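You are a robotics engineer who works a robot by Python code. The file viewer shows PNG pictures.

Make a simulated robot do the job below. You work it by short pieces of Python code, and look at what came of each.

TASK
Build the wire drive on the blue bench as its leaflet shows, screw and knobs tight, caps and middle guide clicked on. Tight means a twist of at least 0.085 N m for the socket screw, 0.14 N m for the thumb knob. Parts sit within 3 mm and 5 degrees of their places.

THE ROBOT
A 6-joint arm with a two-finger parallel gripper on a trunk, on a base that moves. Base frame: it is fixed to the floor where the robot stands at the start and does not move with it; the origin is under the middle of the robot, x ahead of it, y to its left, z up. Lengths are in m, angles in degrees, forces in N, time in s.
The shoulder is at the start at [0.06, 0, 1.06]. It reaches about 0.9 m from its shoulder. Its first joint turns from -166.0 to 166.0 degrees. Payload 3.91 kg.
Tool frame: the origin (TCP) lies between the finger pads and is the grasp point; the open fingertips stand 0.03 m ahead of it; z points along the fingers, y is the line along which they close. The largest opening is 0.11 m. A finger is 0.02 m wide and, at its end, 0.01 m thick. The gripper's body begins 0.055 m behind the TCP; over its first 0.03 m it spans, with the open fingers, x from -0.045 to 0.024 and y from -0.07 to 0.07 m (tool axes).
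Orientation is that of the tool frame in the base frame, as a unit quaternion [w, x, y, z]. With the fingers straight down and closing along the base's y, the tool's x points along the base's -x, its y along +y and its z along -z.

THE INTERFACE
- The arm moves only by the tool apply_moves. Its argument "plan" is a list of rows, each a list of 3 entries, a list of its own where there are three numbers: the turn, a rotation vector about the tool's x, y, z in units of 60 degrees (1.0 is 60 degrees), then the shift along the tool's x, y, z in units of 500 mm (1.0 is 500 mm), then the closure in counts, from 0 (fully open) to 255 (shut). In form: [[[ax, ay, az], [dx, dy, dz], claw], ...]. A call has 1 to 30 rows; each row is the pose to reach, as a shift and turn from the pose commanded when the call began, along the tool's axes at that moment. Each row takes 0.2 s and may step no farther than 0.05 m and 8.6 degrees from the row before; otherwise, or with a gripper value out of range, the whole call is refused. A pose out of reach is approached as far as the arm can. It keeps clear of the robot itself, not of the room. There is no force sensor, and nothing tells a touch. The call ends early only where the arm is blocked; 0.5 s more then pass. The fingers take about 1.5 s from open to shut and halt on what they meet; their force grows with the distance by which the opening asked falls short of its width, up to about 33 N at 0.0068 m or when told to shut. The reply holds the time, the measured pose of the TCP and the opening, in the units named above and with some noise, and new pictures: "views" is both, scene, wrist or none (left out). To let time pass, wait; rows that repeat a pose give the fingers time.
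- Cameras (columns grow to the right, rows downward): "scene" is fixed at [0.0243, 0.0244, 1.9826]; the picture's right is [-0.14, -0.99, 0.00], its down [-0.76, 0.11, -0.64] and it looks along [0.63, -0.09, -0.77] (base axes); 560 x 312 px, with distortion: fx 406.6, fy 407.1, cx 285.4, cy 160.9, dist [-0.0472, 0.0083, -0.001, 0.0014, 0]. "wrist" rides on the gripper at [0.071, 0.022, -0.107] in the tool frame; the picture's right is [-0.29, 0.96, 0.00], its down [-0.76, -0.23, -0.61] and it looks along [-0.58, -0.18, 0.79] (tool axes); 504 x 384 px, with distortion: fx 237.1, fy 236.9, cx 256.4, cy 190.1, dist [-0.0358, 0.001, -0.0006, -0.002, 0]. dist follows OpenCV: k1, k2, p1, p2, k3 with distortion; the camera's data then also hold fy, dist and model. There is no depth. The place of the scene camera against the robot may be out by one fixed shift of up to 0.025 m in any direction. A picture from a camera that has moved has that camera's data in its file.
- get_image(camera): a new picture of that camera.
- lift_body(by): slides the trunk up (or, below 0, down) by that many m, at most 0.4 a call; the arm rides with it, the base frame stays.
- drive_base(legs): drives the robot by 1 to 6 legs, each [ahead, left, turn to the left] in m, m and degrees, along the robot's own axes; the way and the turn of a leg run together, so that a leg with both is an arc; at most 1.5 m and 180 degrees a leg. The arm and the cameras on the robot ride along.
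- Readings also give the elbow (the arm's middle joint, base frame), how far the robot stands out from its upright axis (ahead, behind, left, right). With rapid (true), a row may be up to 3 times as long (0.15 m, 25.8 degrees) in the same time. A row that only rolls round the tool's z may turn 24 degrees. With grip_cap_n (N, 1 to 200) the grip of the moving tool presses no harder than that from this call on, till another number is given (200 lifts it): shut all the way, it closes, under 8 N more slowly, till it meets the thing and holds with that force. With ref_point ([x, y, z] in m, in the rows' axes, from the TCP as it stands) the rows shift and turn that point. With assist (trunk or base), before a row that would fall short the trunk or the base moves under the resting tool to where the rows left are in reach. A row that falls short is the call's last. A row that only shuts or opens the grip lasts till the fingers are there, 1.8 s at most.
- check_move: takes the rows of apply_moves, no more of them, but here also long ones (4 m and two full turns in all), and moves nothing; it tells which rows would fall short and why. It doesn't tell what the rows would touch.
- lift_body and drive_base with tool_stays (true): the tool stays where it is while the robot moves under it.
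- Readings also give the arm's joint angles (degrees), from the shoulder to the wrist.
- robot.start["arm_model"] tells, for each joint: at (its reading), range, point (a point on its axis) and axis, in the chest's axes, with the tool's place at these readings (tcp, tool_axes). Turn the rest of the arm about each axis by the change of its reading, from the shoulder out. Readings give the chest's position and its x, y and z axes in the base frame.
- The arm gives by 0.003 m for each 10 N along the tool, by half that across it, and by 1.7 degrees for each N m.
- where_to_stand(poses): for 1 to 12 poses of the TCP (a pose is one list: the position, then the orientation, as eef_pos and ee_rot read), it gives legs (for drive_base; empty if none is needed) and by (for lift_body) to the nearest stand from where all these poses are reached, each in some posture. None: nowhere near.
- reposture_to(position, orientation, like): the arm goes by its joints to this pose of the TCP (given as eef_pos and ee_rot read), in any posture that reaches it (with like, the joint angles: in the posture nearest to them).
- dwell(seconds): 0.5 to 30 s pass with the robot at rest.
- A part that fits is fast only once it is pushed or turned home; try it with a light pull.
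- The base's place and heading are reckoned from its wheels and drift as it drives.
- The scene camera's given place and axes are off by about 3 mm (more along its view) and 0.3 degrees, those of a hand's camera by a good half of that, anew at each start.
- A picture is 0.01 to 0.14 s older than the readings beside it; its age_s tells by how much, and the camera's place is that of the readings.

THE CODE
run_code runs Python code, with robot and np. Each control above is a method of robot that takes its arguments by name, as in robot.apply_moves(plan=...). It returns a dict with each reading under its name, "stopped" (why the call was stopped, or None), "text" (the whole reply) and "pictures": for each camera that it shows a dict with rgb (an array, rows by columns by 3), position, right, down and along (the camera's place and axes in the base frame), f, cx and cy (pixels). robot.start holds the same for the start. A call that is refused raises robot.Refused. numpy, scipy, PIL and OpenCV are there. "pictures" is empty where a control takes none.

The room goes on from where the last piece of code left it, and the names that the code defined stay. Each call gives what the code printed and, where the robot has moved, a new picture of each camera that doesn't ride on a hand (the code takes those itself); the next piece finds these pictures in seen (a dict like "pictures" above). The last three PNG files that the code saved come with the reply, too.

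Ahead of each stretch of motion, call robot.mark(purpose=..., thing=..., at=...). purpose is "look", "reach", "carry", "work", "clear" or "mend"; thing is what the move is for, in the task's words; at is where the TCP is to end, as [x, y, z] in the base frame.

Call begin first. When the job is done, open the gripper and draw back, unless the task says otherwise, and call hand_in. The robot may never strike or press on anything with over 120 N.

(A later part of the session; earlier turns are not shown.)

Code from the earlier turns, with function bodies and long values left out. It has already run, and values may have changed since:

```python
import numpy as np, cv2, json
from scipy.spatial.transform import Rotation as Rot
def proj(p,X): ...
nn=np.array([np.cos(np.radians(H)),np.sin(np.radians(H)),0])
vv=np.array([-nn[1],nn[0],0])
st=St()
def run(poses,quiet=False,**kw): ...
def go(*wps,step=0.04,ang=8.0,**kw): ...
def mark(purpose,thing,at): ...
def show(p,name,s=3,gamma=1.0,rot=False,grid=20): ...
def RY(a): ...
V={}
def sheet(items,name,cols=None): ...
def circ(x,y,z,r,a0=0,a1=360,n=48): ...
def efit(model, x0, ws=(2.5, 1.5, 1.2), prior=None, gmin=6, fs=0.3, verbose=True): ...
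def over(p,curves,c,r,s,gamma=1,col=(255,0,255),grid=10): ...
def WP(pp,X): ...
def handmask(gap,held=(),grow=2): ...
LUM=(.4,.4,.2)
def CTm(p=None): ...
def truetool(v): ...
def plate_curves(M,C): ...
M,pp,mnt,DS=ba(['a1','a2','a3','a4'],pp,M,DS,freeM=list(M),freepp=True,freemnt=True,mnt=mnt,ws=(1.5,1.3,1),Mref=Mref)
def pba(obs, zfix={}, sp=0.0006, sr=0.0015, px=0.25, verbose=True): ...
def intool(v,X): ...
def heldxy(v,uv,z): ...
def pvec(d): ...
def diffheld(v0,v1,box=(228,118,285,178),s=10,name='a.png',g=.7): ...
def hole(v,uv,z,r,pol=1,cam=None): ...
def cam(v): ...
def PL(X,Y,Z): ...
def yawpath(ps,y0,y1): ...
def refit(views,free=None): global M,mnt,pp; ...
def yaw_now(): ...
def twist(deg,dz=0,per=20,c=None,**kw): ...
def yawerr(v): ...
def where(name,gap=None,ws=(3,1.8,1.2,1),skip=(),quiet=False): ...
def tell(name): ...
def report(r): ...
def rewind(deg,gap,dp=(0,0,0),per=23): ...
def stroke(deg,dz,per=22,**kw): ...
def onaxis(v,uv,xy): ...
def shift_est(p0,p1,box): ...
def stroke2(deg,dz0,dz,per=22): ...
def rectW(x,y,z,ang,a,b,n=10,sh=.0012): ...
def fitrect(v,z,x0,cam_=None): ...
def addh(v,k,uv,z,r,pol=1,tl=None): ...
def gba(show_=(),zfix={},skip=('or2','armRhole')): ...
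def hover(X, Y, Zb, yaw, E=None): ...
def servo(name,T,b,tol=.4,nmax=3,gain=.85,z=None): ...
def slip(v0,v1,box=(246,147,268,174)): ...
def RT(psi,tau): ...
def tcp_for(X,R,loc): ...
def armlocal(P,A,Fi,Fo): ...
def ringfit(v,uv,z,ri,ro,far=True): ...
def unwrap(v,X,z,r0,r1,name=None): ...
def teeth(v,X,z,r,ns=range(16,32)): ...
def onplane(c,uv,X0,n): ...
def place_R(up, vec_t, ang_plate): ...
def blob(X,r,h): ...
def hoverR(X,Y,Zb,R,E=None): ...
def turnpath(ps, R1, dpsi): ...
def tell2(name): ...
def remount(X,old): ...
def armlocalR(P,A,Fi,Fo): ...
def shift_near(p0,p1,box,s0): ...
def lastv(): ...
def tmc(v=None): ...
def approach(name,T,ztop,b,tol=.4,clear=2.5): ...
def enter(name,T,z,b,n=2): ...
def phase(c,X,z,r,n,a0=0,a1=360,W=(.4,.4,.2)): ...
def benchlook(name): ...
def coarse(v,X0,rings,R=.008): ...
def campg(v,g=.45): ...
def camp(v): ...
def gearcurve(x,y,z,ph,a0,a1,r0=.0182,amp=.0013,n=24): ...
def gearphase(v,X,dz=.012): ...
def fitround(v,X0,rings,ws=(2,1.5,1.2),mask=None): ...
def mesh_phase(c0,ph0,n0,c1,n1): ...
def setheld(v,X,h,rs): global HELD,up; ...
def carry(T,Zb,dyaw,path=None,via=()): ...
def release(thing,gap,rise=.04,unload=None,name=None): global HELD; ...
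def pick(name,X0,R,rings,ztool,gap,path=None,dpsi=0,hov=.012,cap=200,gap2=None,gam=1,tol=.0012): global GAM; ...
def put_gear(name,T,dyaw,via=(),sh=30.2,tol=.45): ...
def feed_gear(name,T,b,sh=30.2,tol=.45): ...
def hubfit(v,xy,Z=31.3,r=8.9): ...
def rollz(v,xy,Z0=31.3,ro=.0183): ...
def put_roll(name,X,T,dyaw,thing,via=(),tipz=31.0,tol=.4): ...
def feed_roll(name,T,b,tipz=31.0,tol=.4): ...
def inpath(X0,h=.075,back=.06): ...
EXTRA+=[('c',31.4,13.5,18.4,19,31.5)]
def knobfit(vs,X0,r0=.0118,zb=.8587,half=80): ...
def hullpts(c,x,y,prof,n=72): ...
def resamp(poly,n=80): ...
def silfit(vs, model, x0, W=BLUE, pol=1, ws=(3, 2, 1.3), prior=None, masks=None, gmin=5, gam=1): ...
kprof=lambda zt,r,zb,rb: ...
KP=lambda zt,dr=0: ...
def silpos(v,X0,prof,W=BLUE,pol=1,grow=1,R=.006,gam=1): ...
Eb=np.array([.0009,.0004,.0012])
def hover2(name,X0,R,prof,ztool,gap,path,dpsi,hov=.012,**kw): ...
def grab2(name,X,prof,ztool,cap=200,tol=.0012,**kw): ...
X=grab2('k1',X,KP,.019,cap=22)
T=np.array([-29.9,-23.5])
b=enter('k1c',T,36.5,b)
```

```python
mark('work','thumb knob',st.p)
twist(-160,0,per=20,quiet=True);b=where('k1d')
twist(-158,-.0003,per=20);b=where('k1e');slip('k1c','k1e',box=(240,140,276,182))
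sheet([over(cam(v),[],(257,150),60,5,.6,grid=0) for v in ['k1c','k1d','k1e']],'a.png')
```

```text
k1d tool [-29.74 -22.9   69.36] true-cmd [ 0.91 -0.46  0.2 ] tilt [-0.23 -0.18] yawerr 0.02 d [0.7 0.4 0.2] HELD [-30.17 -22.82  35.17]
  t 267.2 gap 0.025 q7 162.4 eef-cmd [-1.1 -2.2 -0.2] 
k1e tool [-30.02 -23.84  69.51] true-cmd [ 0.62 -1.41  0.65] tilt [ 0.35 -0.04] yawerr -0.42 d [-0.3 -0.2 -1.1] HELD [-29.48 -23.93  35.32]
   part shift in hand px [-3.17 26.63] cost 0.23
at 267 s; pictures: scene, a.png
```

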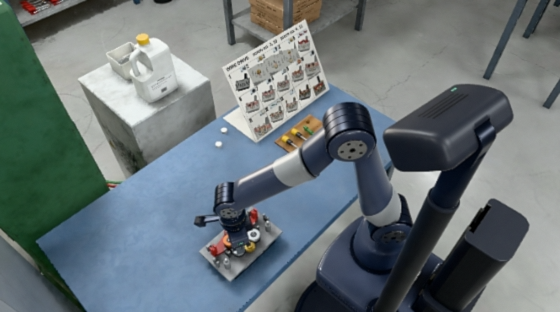

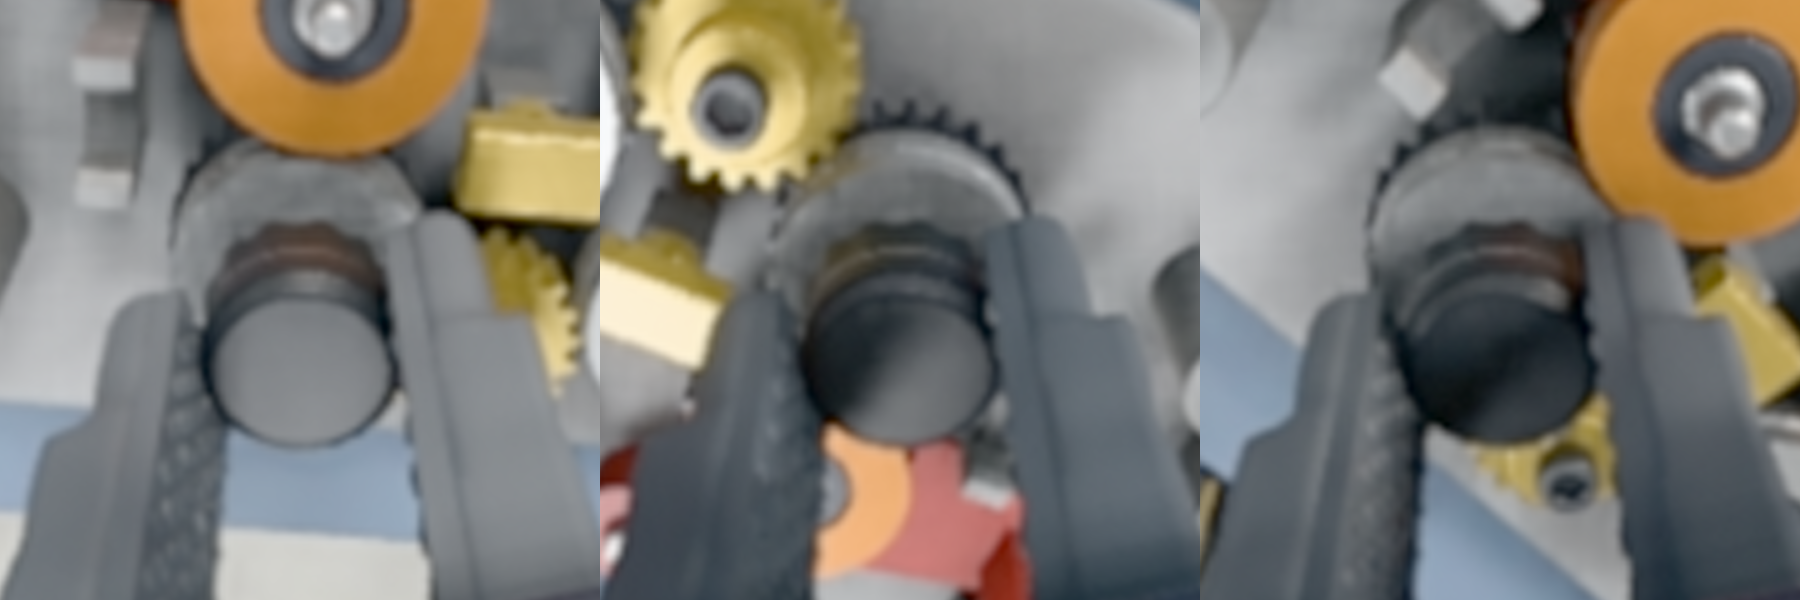

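```python
b=enter('k1f',T,b[2]-2.4,b)
```

```text
k1f tool [-30.02 -23.85  69.5 ] true-cmd [ 0.87 -1.67  3.04] tilt [ 0.35 -0.04] yawerr -0.43 d [-0.3 -0.2 -1.1] HELD [-29.48 -23.94  35.32]
   z lag 2.39
at 268 s; pictures: scene
```

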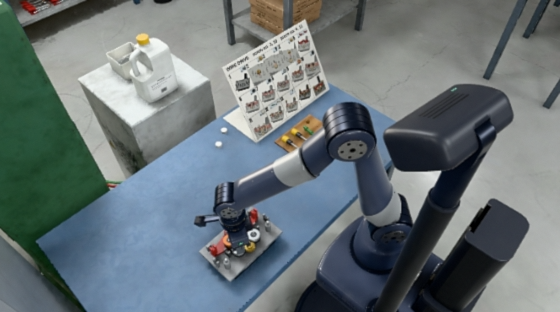

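```python
def kstroke(name,up,dz,cap=12,deg=318,pre=0.):
    rewind(deg,.0315,dp=(0,0,up*1e-3));go(dict(c=255),grip_cap_n=cap,quiet=True);where(name+'s');z0=WP(pp,truetool(name+'s')[0])[2]
    n=int(np.ceil(deg/21));p0=st.p.copy();R0=st.R
    run([(p0+np.array([0,0,(-pre*min(1,i/2)+dz*i/n)*1e-3]),Rot.from_euler('z',-deg*i/n,degrees=True)*R0,255) for i in range(1,n+1)])
    where(name+'e');print('   hand dz while gripped',round(WP(pp,truetool(name+'e')[0])[2]-z0,2))
    sheet([over(cam(v),[],(257,150),40,7,.55,grid=0) for v in [name+'s',name+'e']],'a.png')
kstroke('k1s2',2.0,-.9,pre=1.0)
```

```text
t 272.0 gap 0.0311 q7 -156.1 eef-cmd [-1.  -1.2  1.6] 
k1s2s tool [-30.9  -21.95  70.46] true-cmd [-0.    0.23  2.  ] tilt [0.06 0.15] yawerr -0.12 d [ 0.4 -0.1  0.2] HELD [-30.65 -22.13  36.27]
  t 276.7 gap 0.0251 q7 161.3 eef-cmd [-1.9 -0.2  1.2] 
k1s2e tool [-31.29 -22.99  69.58] true-cmd [-0.39 -0.82  3.01] tilt [-0.36 -0.11] yawerr 0.07 d [ 0.6 -0.4  0.3] HELD [-31.17 -23.12  35.39]
   hand dz while gripped -0.88
at 277 s; pictures: scene, a.png
```

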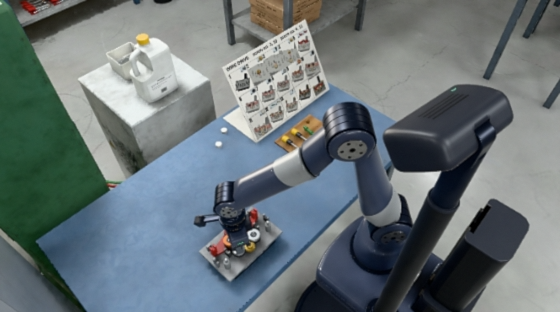

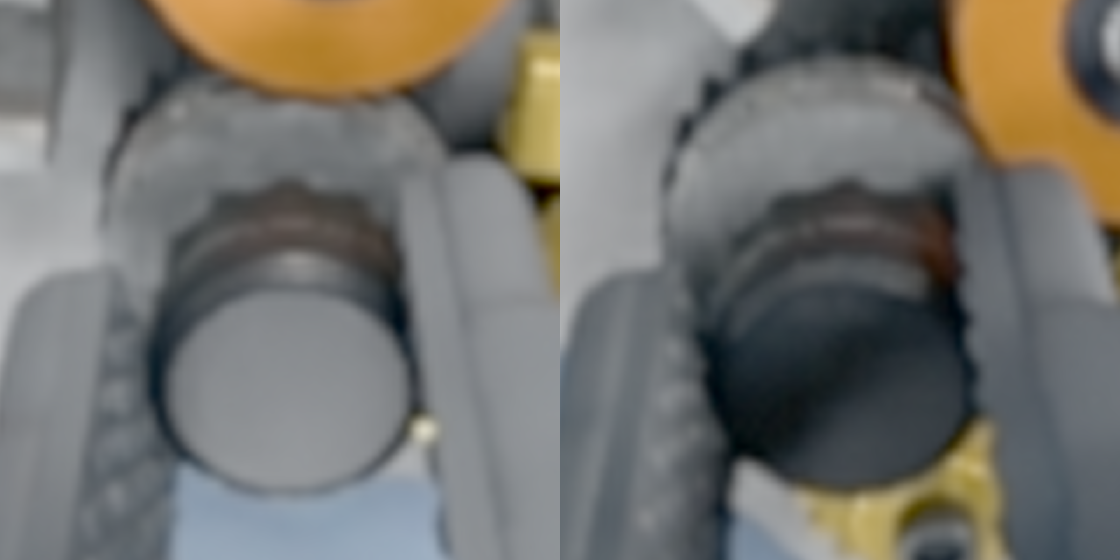

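```python
def kstroke(name,T,up,dz,cap=12,deg=318,pre=0.,e=(.3,-.1),back=318):
    c=WP(pp,st.p);dp=pvec(np.r_[np.array(T)-np.array(e)-c[:2],up])
    rewind(back,.0315,dp=dp);where(name+'o');t=WP(pp,truetool(name+'o')[0]);er=np.array(T)-t[:2]
    go(dict(p=st.p+(pvec(np.r_[er*.8,0]) if np.linalg.norm(er)>.7 else 0),c=st.c),quiet=True) if np.linalg.norm(er)>.9 else None
    go(dict(c=255),grip_cap_n=cap,quiet=True);where(name+'s');z0=WP(pp,truetool(name+'s')[0])[2]
    n=int(np.ceil(deg/21));p0=st.p.copy();R0=st.R
    run([(p0+np.array([0,0,(-pre*min(1,i/2)+dz*i/n)*1e-3]),Rot.from_euler('z',-deg*i/n,degrees=True)*R0,255) for i in range(1,n+1)])
    where(name+'e');print('   hand dz while gripped',round(WP(pp,truetool(name+'e')[0])[2]-z0,2))
    sheet([over(cam(v),[],(257,150),40,7,.55,grid=0) for v in [name+'s',name+'e']],'a.png')
kstroke('k1s3',T,.6,-.9,pre=.3)
```

```text
t 280.4 gap 0.0311 q7 -155.9 eef-cmd [-0.2 -0.2 -1. ] 
k1s3o tool [-30.65 -23.35  67.72] true-cmd [-0.45  0.05  0.56] tilt [ 0.4  -0.08] yawerr 0.08 d [ 0.7  0.5 -0.4] HELD [-30.2  -23.66  33.54]
k1s3s tool [-30.3  -23.17  68.28] true-cmd [-0.1   0.23  1.12] tilt [-0.17 -0.01] yawerr -0.02 d [ 0.3  0.9 -0.7] HELD [-30.2  -23.45  34.09]
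  t 285.3 gap 0.0255 q7 161.6 eef-cmd [ 0.7 -0.   0.7] 
k1s3e tool [-30.25 -23.65  67.84] true-cmd [-0.05 -0.25  1.88] tilt [-0.4   0.18] yawerr -0.08 d [ 0.2 -1.1  0.6] HELD [-30.15 -23.6   33.65]
   hand dz while gripped -0.44
at 285 s; pictures: scene, a.png
```

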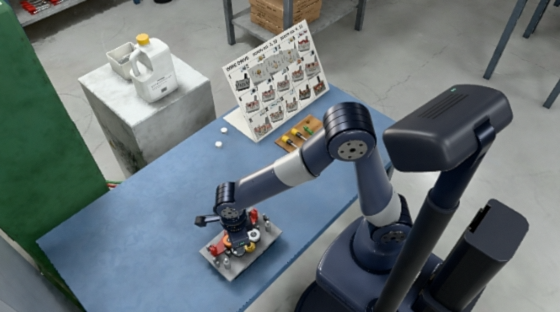

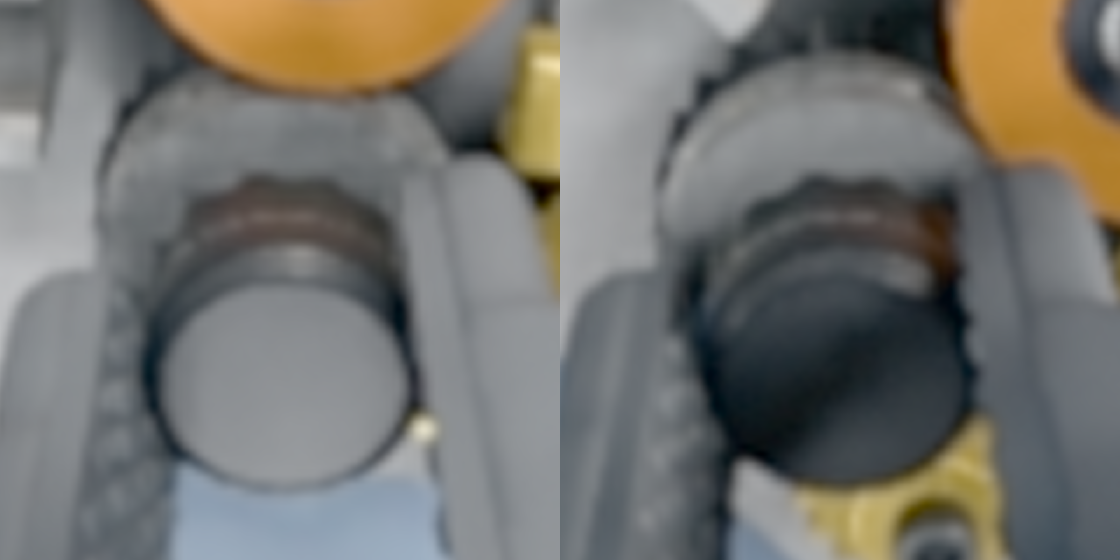

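```python
def knobz(v,xy,Z0=50.,pol=-1,r=.0108):
    c=campg(v,.6);A=PL(xy[0],xy[1],Z0);mk=handmask(V[v]['read']['finger_gap'],grow=0);mf=lambda uv:mk[np.clip(np.round(uv[:,1]).astype(int),0,383),np.clip(np.round(uv[:,0]).astype(int),0,503)]==0
    m=lambda x:[(c,circ(x[0],x[1],A[2],x[2],0,354,72),dict(W=LUM,pol=pol,mask=mf))]
    x=efit(m,[A[0],A[1],r],ws=(2,1.5,1.2),gmin=3,verbose=False);u=proj(c,np.r_[x[:2],A[2]]);Z=onaxis(v,u,xy);print(v,'r',round(x[2]*1e3,2),'top on axis',np.round(Z,2))
    return over(c,[m(x)[0][1][::2]],u,30,6,1,grid=0)
sheet([knobz(v,T,z) for v,z in [('k1c',54.5),('k1s2s',51.3),('k1s3o',50.4),('k1s3s',50.4)]],'a.png')
```

```text
k1c r 11.53 top on axis [-29.77 -23.49  54.5 ]
k1s2s r 11.55 top on axis [-29.74 -23.48  52.47]
k1s3o r 12.2 top on axis [-29.88 -23.5   50.2 ]
k1s3s r 11.62 top on axis [-29.6  -23.47  51.36]
at 285 s; pictures: a.png
```

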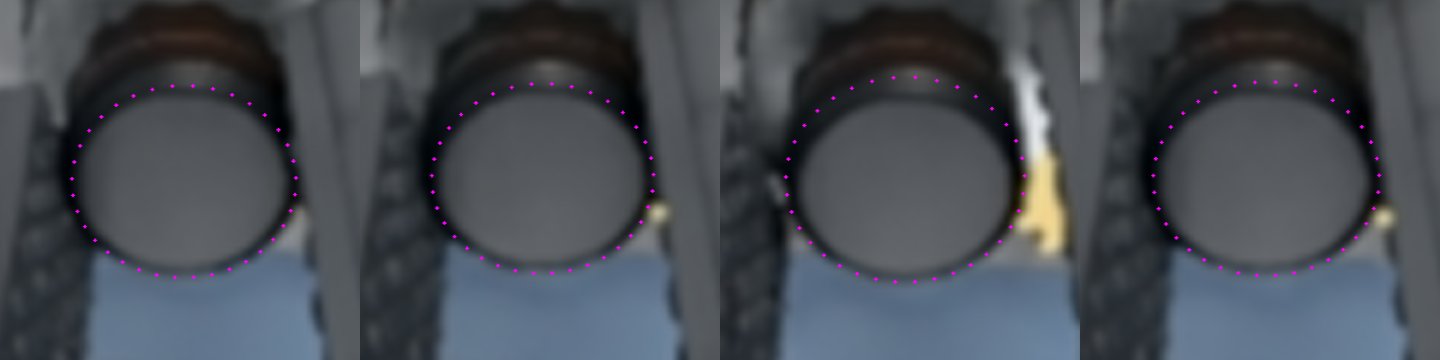

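```python
sheet([knobz(v,T,z,pol=1,r=.0104) for v,z in [('k1b_0',57.5),('k1c',54.5),('k1s2s',51.8),('k1s3o',50.8),('k1s3s',50.8)]],'a.png')
```

```text
k1b_0 r 10.54 top on axis [-29.72 -23.48  57.68]
k1c r 10.54 top on axis [-29.86 -23.5   54.05]
k1s2s r 10.46 top on axis [-29.77 -23.49  52.1 ]
k1s3o r 10.55 top on axis [-29.88 -23.5   51.22]
k1s3s r 10.49 top on axis [-29.74 -23.48  51.2 ]
at 285 s; pictures: a.png
```

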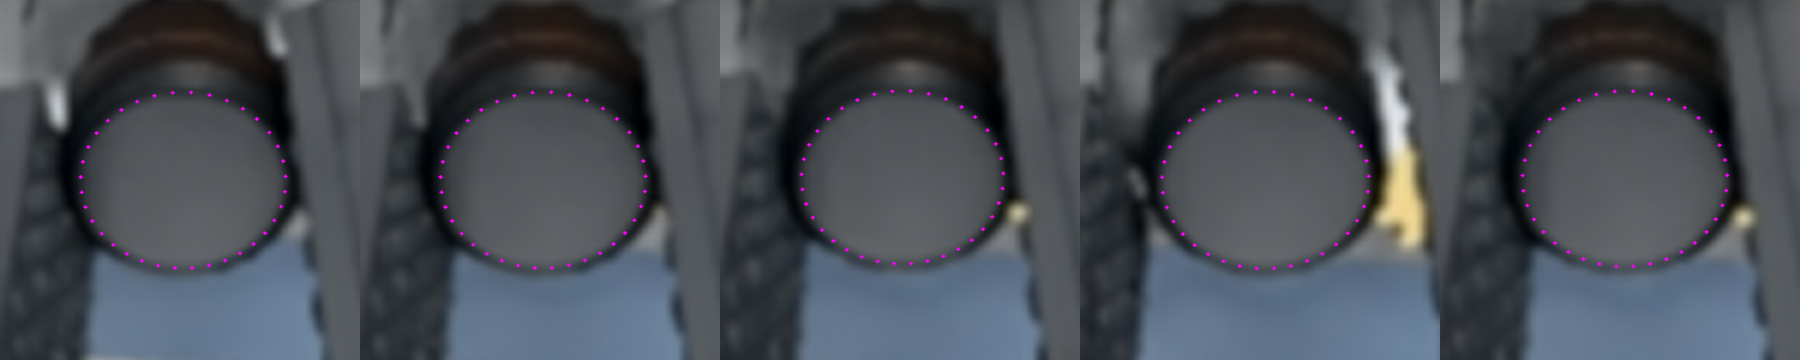

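```python
kstroke('k1s4',T,.1,-.75,pre=0,e=(-.2,0))
knobz('k1s4o',T,50.4,pol=1,r=.0104);knobz('k1s4s',T,50.4,pol=1,r=.0104);
```

```text
t 289.0 gap 0.0312 q7 -156.1 eef-cmd [-0.7 -1.4 -0.3] 
k1s4o tool [-28.84 -23.6   67.32] true-cmd [ 0.86 -0.1   1.26] tilt [ 0.48 -0.03] yawerr 0.14 d [0.6 0.5 0.7] HELD [-28.34 -23.88  33.13]
k1s4s tool [-30.15 -23.53  67.48] true-cmd [ 0.4  -0.11  1.42] tilt [-0.07 -0.17] yawerr -0.10 d [ 0.2 -1.  -0.7] HELD [-29.98 -23.9   33.29]
  t 294.2 gap 0.0251 q7 162.2 eef-cmd [-0.3 -1.7  0.3] 
k1s4e tool [-30.13 -23.69  66.94] true-cmd [ 0.42 -0.27  1.63] tilt [ 0.22 -0.04] yawerr -0.31 d [0.3 0.5 1.2] HELD [-29.66 -23.78  32.75]
   hand dz while gripped -0.54
k1s4o r 10.49 top on axis [-29.89 -23.5   50.37]
k1s4s r 10.45 top on axis [-29.7  -23.48  50.23]
at 294 s; pictures: scene, a.png
```

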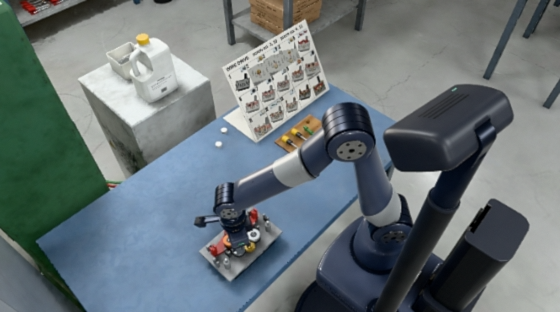

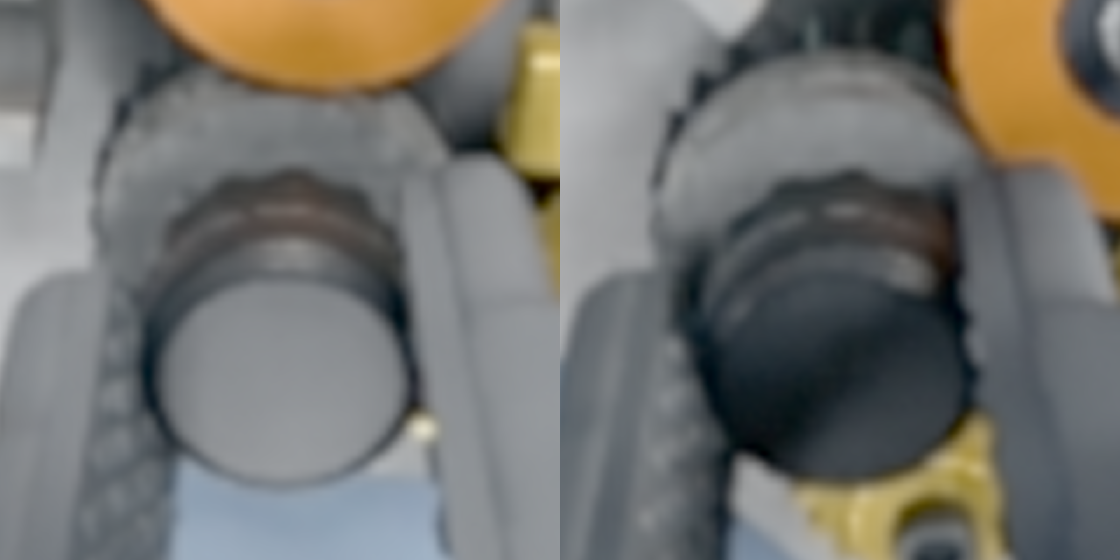

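```python
def kstroke(name,T,up,dz,cap=12,deg=318,pre=0.,e=(.3,-.1),back=318,ztop=49.):
    c=WP(pp,st.p);dp=pvec(np.r_[np.array(T)-np.array(e)-c[:2],up])
    rewind(back,.0315,dp=dp);where(name+'o');t=WP(pp,truetool(name+'o')[0]);er=np.array(T)-t[:2]
    if np.linalg.norm(er)>1.4: go(dict(p=st.p+pvec(np.r_[er*.7,0])),quiet=True)
    go(dict(c=255),grip_cap_n=cap,quiet=True);where(name+'s');z0=WP(pp,truetool(name+'s')[0])[2]
    knobz(name+'o',T,ztop,pol=1,r=.0104);knobz(name+'s',T,ztop,pol=1,r=.0104)
    n=int(np.ceil(deg/21));p0=st.p.copy();R0=st.R
    run([(p0+np.array([0,0,(-pre*min(1,i/2)+dz*i/n)*1e-3]),Rot.from_euler('z',-deg*i/n,degrees=True)*R0,255) for i in range(1,n+1)])
    where(name+'e');print('   hand dz while gripped',round(WP(pp,truetool(name+'e')[0])[2]-z0,2))
    sheet([over(cam(v),[],(257,150),40,7,.55,grid=0) for v in [name+'s',name+'e']],'a.png')
kstroke('k1s5',T,-.1,-.75,e=(.3,-.1),ztop=49.5)
```

```text
t 297.9 gap 0.031 q7 -156.0 eef-cmd [-2.1 -0.5  0.6] 
k1s5o tool [-30.73 -23.72  66.73] true-cmd [-0.53 -0.32  1.51] tilt [ 0.3  -0.12] yawerr 0.07 d [ 0.4  0.6 -0.7] HELD [-30.34 -24.07  32.54]
k1s5s tool [-30.33 -23.56  66.72] true-cmd [-0.13 -0.16  1.5 ] tilt [0.18 0.07] yawerr 0.06 d [-0.6  0.7  0. ] HELD [-30.01 -23.78  32.53]
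k1s5o r 10.5 top on axis [-29.89 -23.5   49.41]
k1s5s r 10.45 top on axis [-29.73 -23.48  49.35]
  t 302.7 gap 0.0255 q7 161.3 eef-cmd [-1.1 -1.8  0.7] 
k1s5e tool [-29.44 -24.01  66.26] true-cmd [ 0.76 -0.61  1.8 ] tilt [ 0.05 -0.12] yawerr 0.26 d [ 0.7 -0.5 -0.2] HELD [-29.07 -24.14  32.07]
   hand dz while gripped -0.46
at 303 s; pictures: scene, a.png
```

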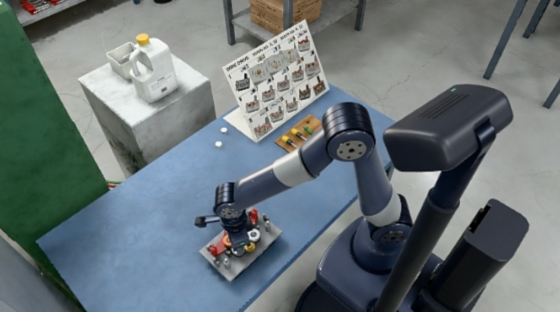

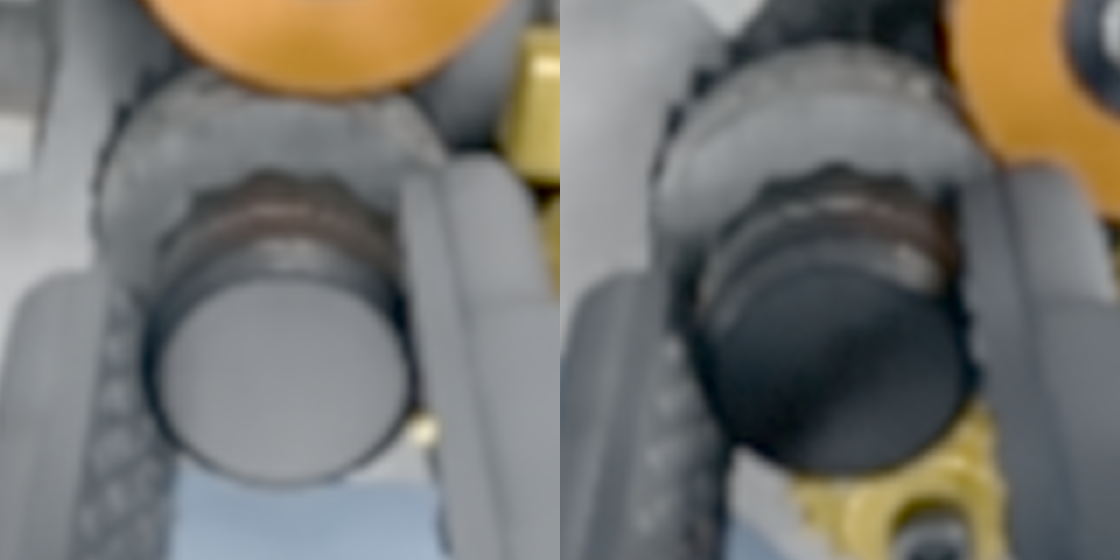

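```python
c=WP(pp,st.p)
rewind(138,.0315,dp=pvec([-.2,-.1,.2]));where('k1s6o')
go(dict(c=255),grip_cap_n=22,quiet=True);where('k1s6s')
twist(-56,-.0001,per=12);where('k1s6e')
sheet([over(cam(v),[],(257,150),40,7,.55,grid=0) for v in ['k1s6o','k1s6s','k1s6e']],'a.png')
sheet([knobz(v,T,48.8,pol=1,r=.0104) for v in ['k1s6o','k1s6s','k1s6e']],'b.png')
```

```text
t 304.8 gap 0.0316 q7 23.8 eef-cmd [-1.3 -1.6  0.4] 
k1s6o tool [-28.59 -24.17  65.84] true-cmd [ 1.81 -0.67  1.17] tilt [-0.06  0.14] yawerr -0.11 d [-0.1  0.6 -0.1] HELD [-28.84 -23.82  31.65]
k1s6s tool [-29.15 -24.41  65.92] true-cmd [ 1.25 -0.91  1.26] tilt [-0.04  0.06] yawerr 0.01 d [-0.3  0.6 -0.3] HELD [-29.38 -24.1   31.73]
  t 307.0 gap 0.0254 q7 78.8 eef-cmd [-0.6 -1.1  0.1] 
k1s6e tool [-29.46 -23.92  66.12] true-cmd [ 0.94 -0.42  1.56] tilt [-0.54 -0.06] yawerr 0.60 d [-0.8 -1.3 -0.1] HELD [-29.68 -23.63  31.93]
k1s6o r 10.63 top on axis [-29.84 -23.49  49.02]
k1s6s r 10.45 top on axis [-30.08 -23.52  48.87]
k1s6e r 10.4 top on axis [-30.12 -23.25  49.04]
at 307 s; pictures: scene, a.png, b.png
```

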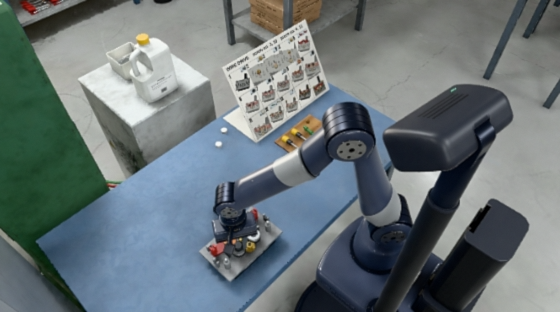

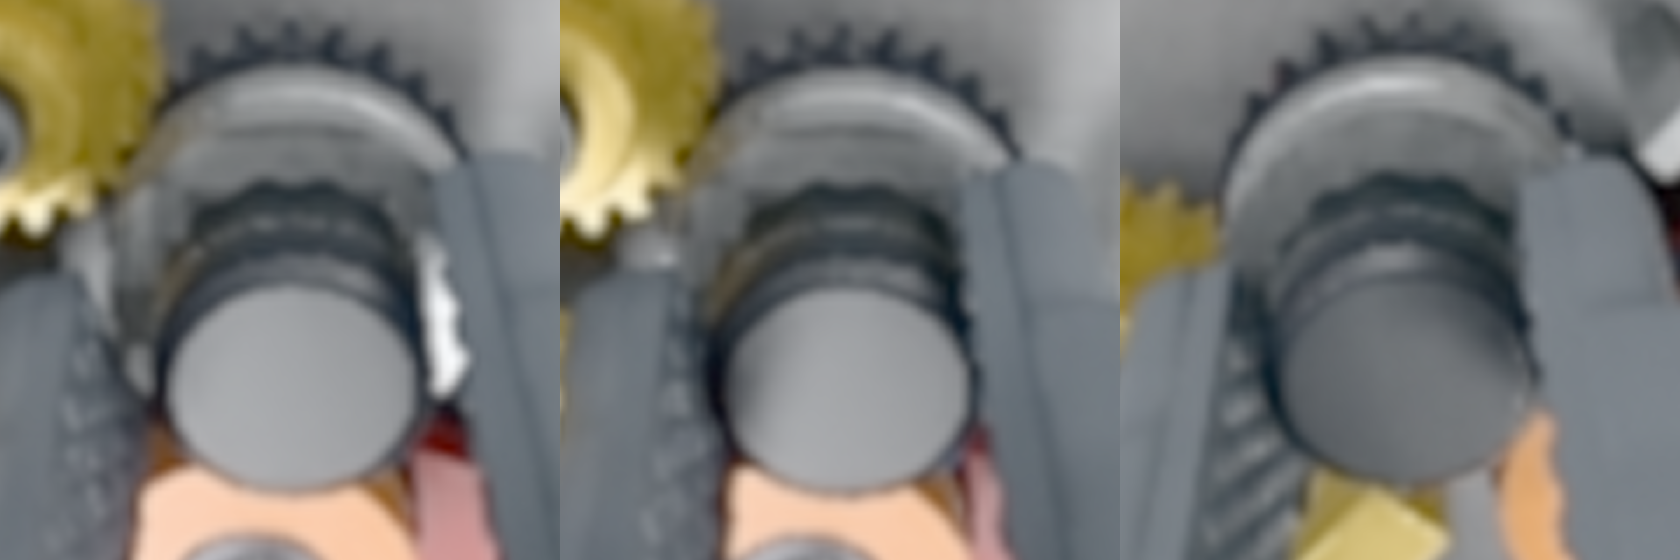

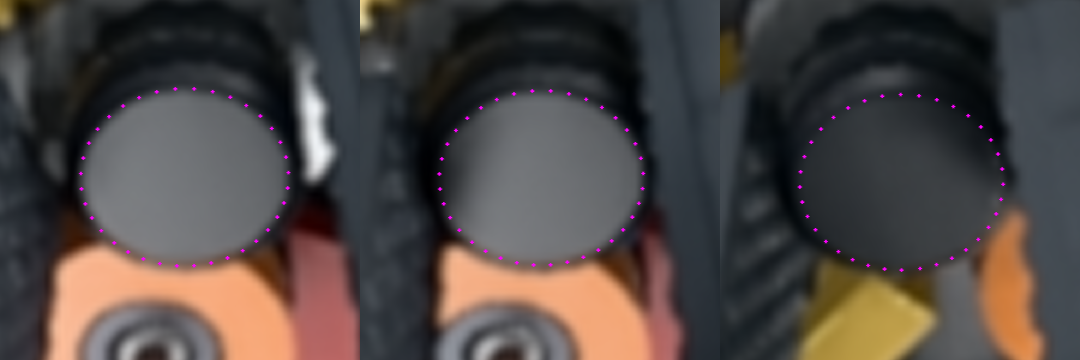

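```python
print(yaw_now())
release('thumb knob',.037,rise=.035,unload=0,name='k1r')
EXTRA+=[('c',-29.9,-23.5,13,31,49)]
print(DS['k1r'],np.degrees(DS['k1r'][3:]))
X0=np.array([.9978,-.4246,.8752])
mark('reach','thumb knob',X0+[0,0,.019])
X=hover2('k2',X0,RY(40),KP,.019,.037,inpath(X0,h=.07),40-yaw_now())
show(V['k2h'],'b.png',3)
```

```text
-33.9531736553903
k1r tool [-28.98 -22.99 101.75] true-cmd [1.42 0.51 2.19] tilt [-0.5  -0.02] yawerr -0.01 d [-0.5  0.   1. ]
[-0.0005  0.      0.001   0.0006  0.0001  0.    ] [0.0341 0.0052 0.0025]
  t 312.7 gap 0.0371 q7 -92.2 eef-cmd [ 0.1 -1.1  1.3] 
hover: part [ 0.9973 -0.4239  0.8752] moved [-0.5  0.7  0. ] dr 0.27 rms 0.26 err [ 1.2 -0.6  1.6]
at 313 s; pictures: scene, a.png, b.png
```

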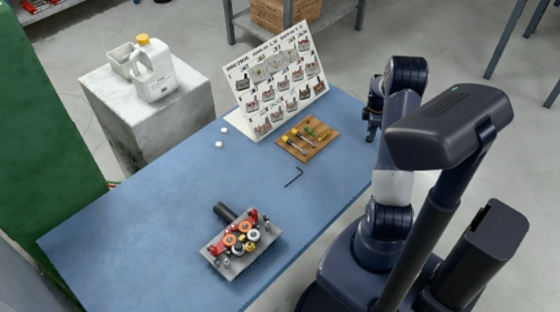

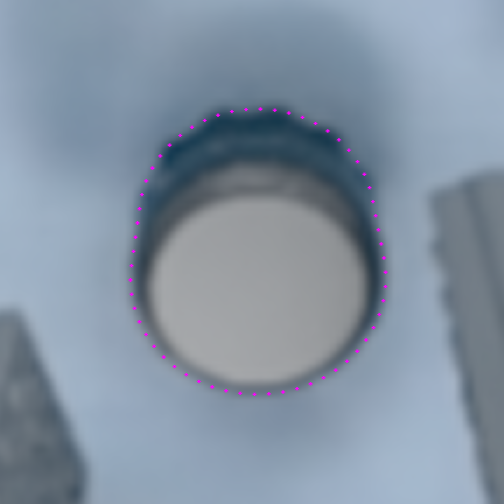

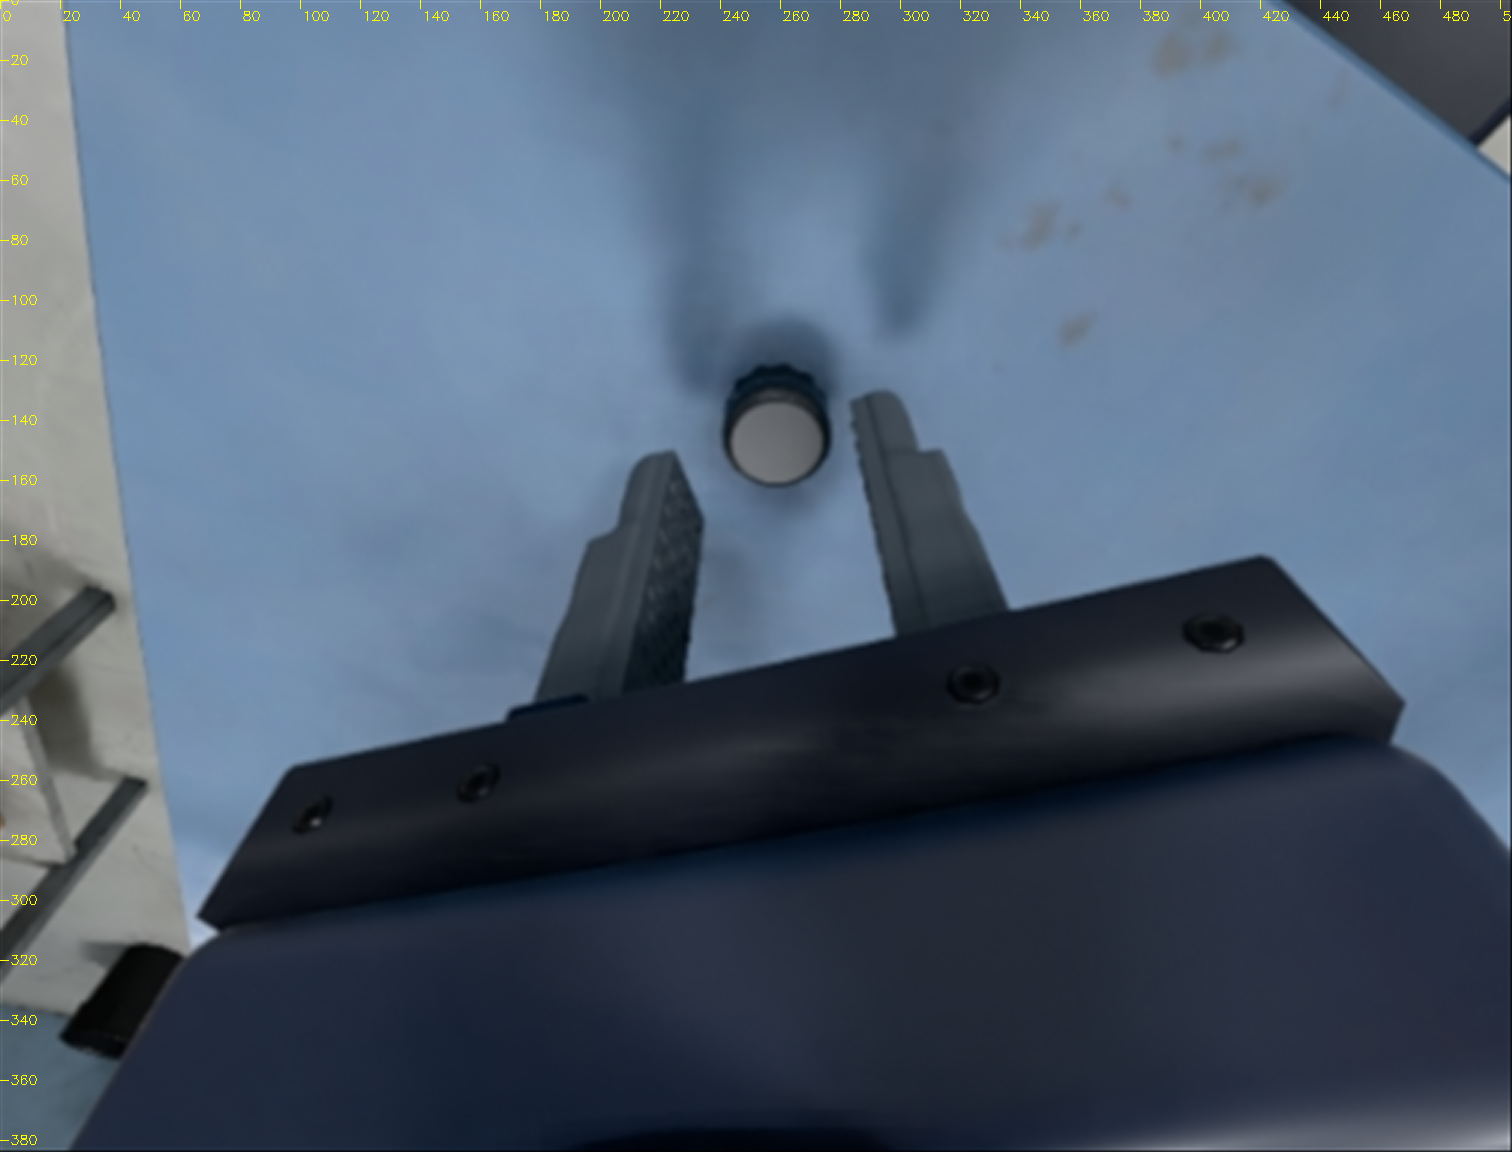

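```python
X=grab2('k2',X,KP,.019,cap=22)
setheld('k2g',X,.016,[(.0131,0,.016)])
T=np.array([29.9,-23.5])
mark('carry','thumb knob',PL(T[0],T[1],70))
carry(T,50,158,via=[st.p+[0,0,.08]+.06*vv]);b=where('k2a');print(st.last["joints allow a turn about the tool's z of"])
show(V['k2a'],'b.png',3)
```

```text
down: in tool [-0.04 -0.26 18.93] dr 0.26 rms 0.24
  t 314.7 gap 0.0253 q7 -92.1 eef-cmd [-0.9 -0.9  1.1] 
grip: in tool [-0.27  0.11 19.37] dr 0.31 rms 0.27
k2a tool [ 27.86 -23.09  86.27] true-cmd [-0.58  0.8   2.11] tilt [0.5  0.05] yawerr -0.27 d [-0.2 -0.2  0.3] HELD [ 28.3  -23.3   50.91]
[330.0, -10.0]
at 320 s; pictures: scene, a.png, b.png
```

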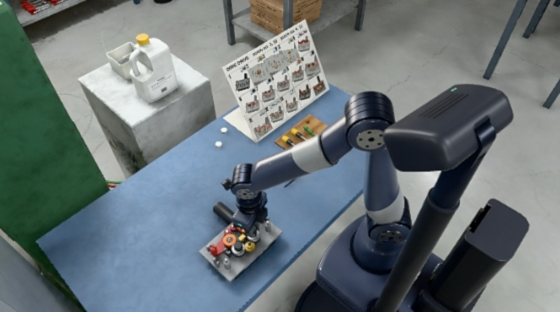

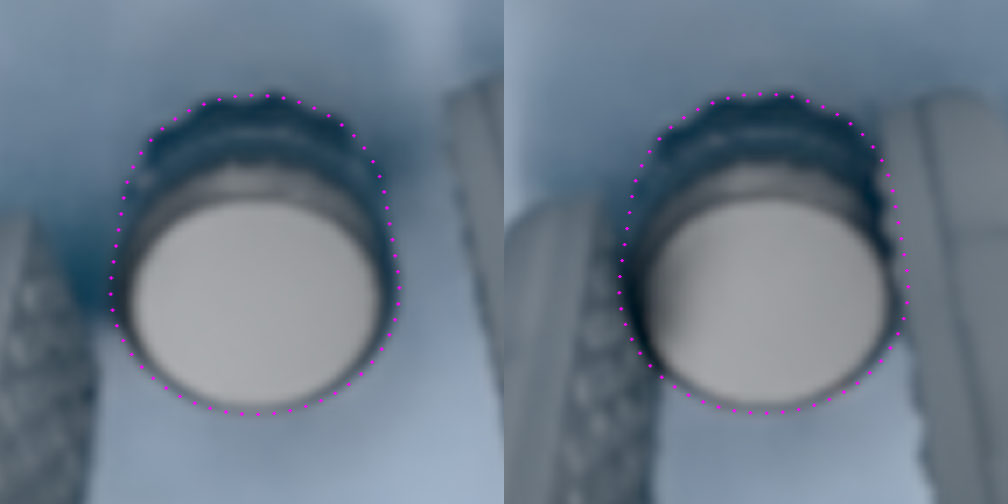

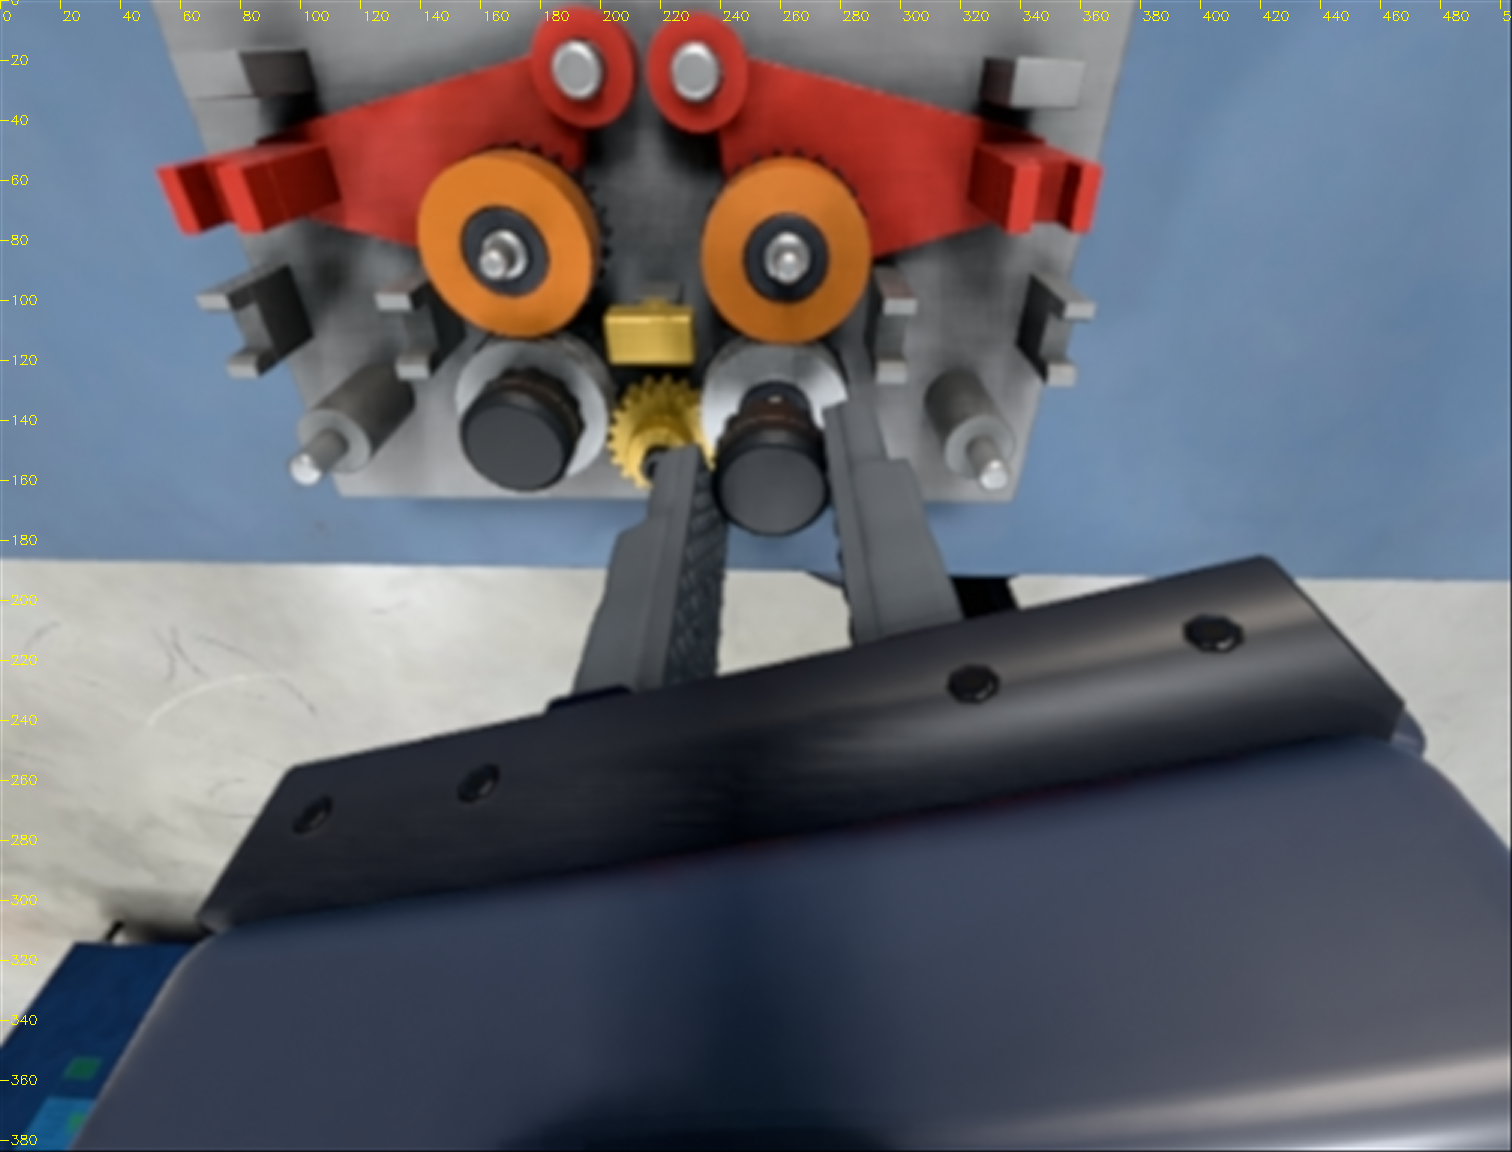

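```python
b=approach('k2b',T,39.4,b,tol=.3)
b=enter('k2c',T,37.0,b)
if b[2]<37.9: b=enter('k2cc',T,34.2,b)
knobz(lastv(),T,b[2]+16,pol=1,r=.0104);
```

```text
k2b tool [ 29.09 -24.21  76.49] true-cmd [-0.24 -0.2   0.97] tilt [0.53 0.02] yawerr -0.27 d [-0.3  1.   0.2] HELD [ 29.54 -24.44  41.13]
k2b_0 tool [ 29.22 -24.24  76.55] true-cmd [-0.38 -0.93  0.98] tilt [0.51 0.03] yawerr -0.28 d [-0.3  0.9  0.1] HELD [ 29.66 -24.46  41.18]
k2b_1 tool [ 29.97 -22.86  76.51] true-cmd [ 0.19 -0.26  0.93] tilt [ 0.51 -0.01] yawerr -0.29 d [-0.3  0.3  0.2] HELD [ 30.41 -23.1   41.15]
k2b_2 tool [ 29.97 -22.93  76.48] true-cmd [ 0.58 -0.04  0.86] tilt [ 0.53 -0.01] yawerr -0.29 d [-0.4  0.2  0.2] HELD [ 30.43 -23.17  41.11]
k2c tool [ 29.96 -23.23  74.1 ] true-cmd [ 0.88 -0.14  2.59] tilt [0.45 0.07] yawerr -0.28 d [ 0.4 -0.2  0. ] HELD [ 30.36 -23.42  38.73]
   z lag 1.73
k2c r 10.49 top on axis [ 30.56 -23.47  54.97]
at 323 s; pictures: scene
```

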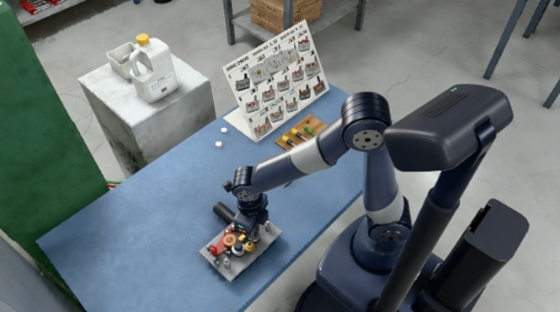

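```python
mark('work','thumb knob',st.p)
n=6;p0=st.p.copy();R0=st.R
run([(p0+pvec([-.4,0,-.5])*min(1,i/3),Rot.from_euler('z',-20*i,degrees=True)*R0,255) for i in range(1,n+1)]);b=where('k2d')
```

```text
t 324.5 gap 0.0253 q7 -39.2 eef-cmd [-0.8 -1.2 -0.3] 
k2d tool [ 30.27 -22.93  71.43] true-cmd [1.59 0.16 0.42] tilt [-0.15 -0.46] yawerr -0.15 d [0.  1.2 0.4] HELD [ 29.91 -23.21  36.07]
at 324 s; pictures: scene
```

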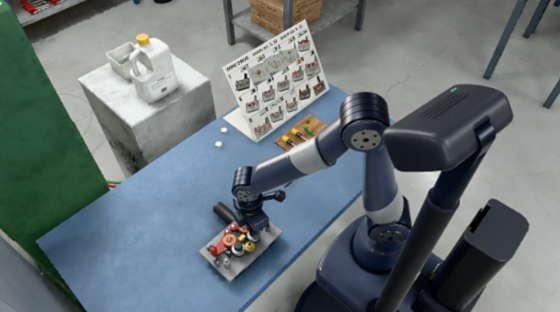

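```python
n=10;p0=st.p.copy();R0=st.R
run([(p0+pvec([0,-.2,-1.8])*min(1,i/2)+[0,0,-.0006*i/n],Rot.from_euler('z',-20*i,degrees=True)*R0,255) for i in range(1,n+1)]);b=where('k2e')
kstroke('k2s2',T,1.2,-.85,pre=.5,deg=320,back=320,e=(.3,-.1),ztop=51.5)
```

```text
t 326.8 gap 0.0253 q7 161.9 eef-cmd [-0.8 -1.   0.3] 
k2e tool [ 29.48 -23.9   71.06] true-cmd [ 0.8  -0.61  2.45] tilt [0.4  0.28] yawerr 0.09 d [-0.5  0.4  0.6] HELD [ 29.97 -23.82  35.69]
  t 330.6 gap 0.0309 q7 -159.0 eef-cmd [-0.1 -1.7 -0.8] 
k2s2o tool [ 30.79 -23.43  71.28] true-cmd [ 1.19 -0.03  1.47] tilt [ 0.19 -0.13] yawerr 0.09 d [-0.3 -0.1  0.6] HELD [ 31.04 -23.75  35.92]
k2s2s tool [ 29.32 -23.1   71.25] true-cmd [-0.28  0.3   1.44] tilt [ 0.25 -0.11] yawerr 0.08 d [-0.6 -0.3 -0.2] HELD [ 29.6  -23.4   35.88]
k2s2o r 10.56 top on axis [ 29.89 -23.5   52.22]
k2s2s r 10.47 top on axis [ 30.05 -23.49  52.18]
  t 335.5 gap 0.0255 q7 161.6 eef-cmd [-0.3 -0.4  0.5] 
k2s2e tool [ 29.33 -23.61  70.51] true-cmd [-0.27 -0.21  2.05] tilt [0.13 0.19] yawerr -0.04 d [-1.1 -0.2  1.3] HELD [ 29.66 -23.59  35.14]
   hand dz while gripped -0.74
at 335 s; pictures: scene, a.png
```

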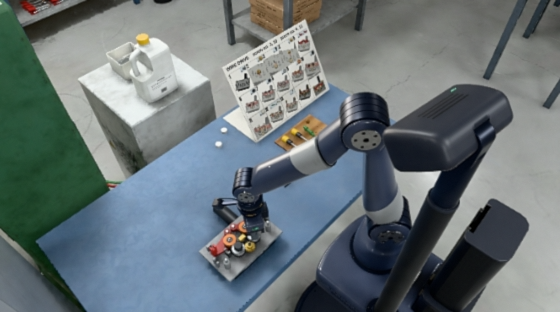

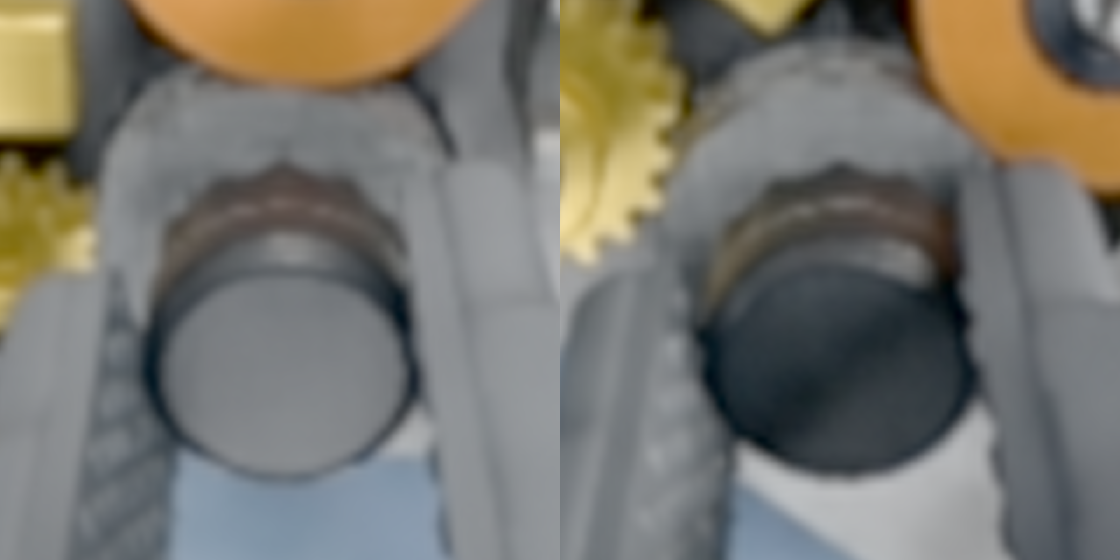

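```python
kstroke('k2s3',T,-.1,-.8,deg=320,back=320,e=(.3,-.1),ztop=51.3)
kstroke('k2s4',T,-.1,-.8,deg=320,back=320,e=(.3,-.1),ztop=50.4)
```

```text
t 339.2 gap 0.0315 q7 -158.5 eef-cmd [-0.9 -1.   0.9] 
k2s3o tool [ 30.17 -23.21  70.14] true-cmd [0.57 0.19 1.78] tilt [ 0.5  -0.12] yawerr -0.03 d [ 0.4  1.2 -0.6] HELD [ 30.61 -23.51  34.78]
k2s3s tool [ 29.38 -23.47  69.56] true-cmd [-0.22 -0.07  1.2 ] tilt [0.33 0.02] yawerr 0.09 d [ 0.  -0.6  1.1] HELD [ 29.71 -23.69  34.19]
k2s3o r 10.46 top on axis [ 29.92 -23.5   51.31]
k2s3s r 10.41 top on axis [ 30.04 -23.49  51.28]
  t 343.9 gap 0.0255 q7 161.5 eef-cmd [-0.3 -1.6 -0. ] 
k2s3e tool [ 29.43 -23.73  68.91] true-cmd [-0.17 -0.33  1.35] tilt [0.16 0.14] yawerr -0.08 d [ 0.8 -0.3 -0.6] HELD [ 29.78 -23.74  33.55]
   hand dz while gripped -0.65
  t 347.6 gap 0.0314 q7 -158.8 eef-cmd [-0.9 -3.   0.4] 
k2s4o tool [ 30.52 -23.11  68.88] true-cmd [0.92 0.29 1.42] tilt [ 0.42 -0.04] yawerr 0.08 d [-0.  -0.7 -0.2] HELD [ 30.91 -23.37  33.52]
k2s4s tool [ 29.28 -23.37  69.07] true-cmd [-0.32  0.03  1.62] tilt [ 0.44 -0.16] yawerr 0.15 d [ 1.1  0.2 -0. ] HELD [ 29.68 -23.71  33.71]
k2s4o r 10.51 top on axis [ 29.87 -23.5   50.5 ]
k2s4s r 10.42 top on axis [ 29.98 -23.5   50.43]
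  t 352.5 gap 0.0258 q7 161.7 eef-cmd [-0.  -0.4 -0.4] 
k2s4e tool [ 29.42 -23.71  68.36] true-cmd [-0.18 -0.31  1.7 ] tilt [0.17 0.17] yawerr -0.15 d [-0.6  0.2  0.1] HELD [ 29.77 -23.7   32.99]
   hand dz while gripped -0.72
at 352 s; pictures: scene, a.png
```

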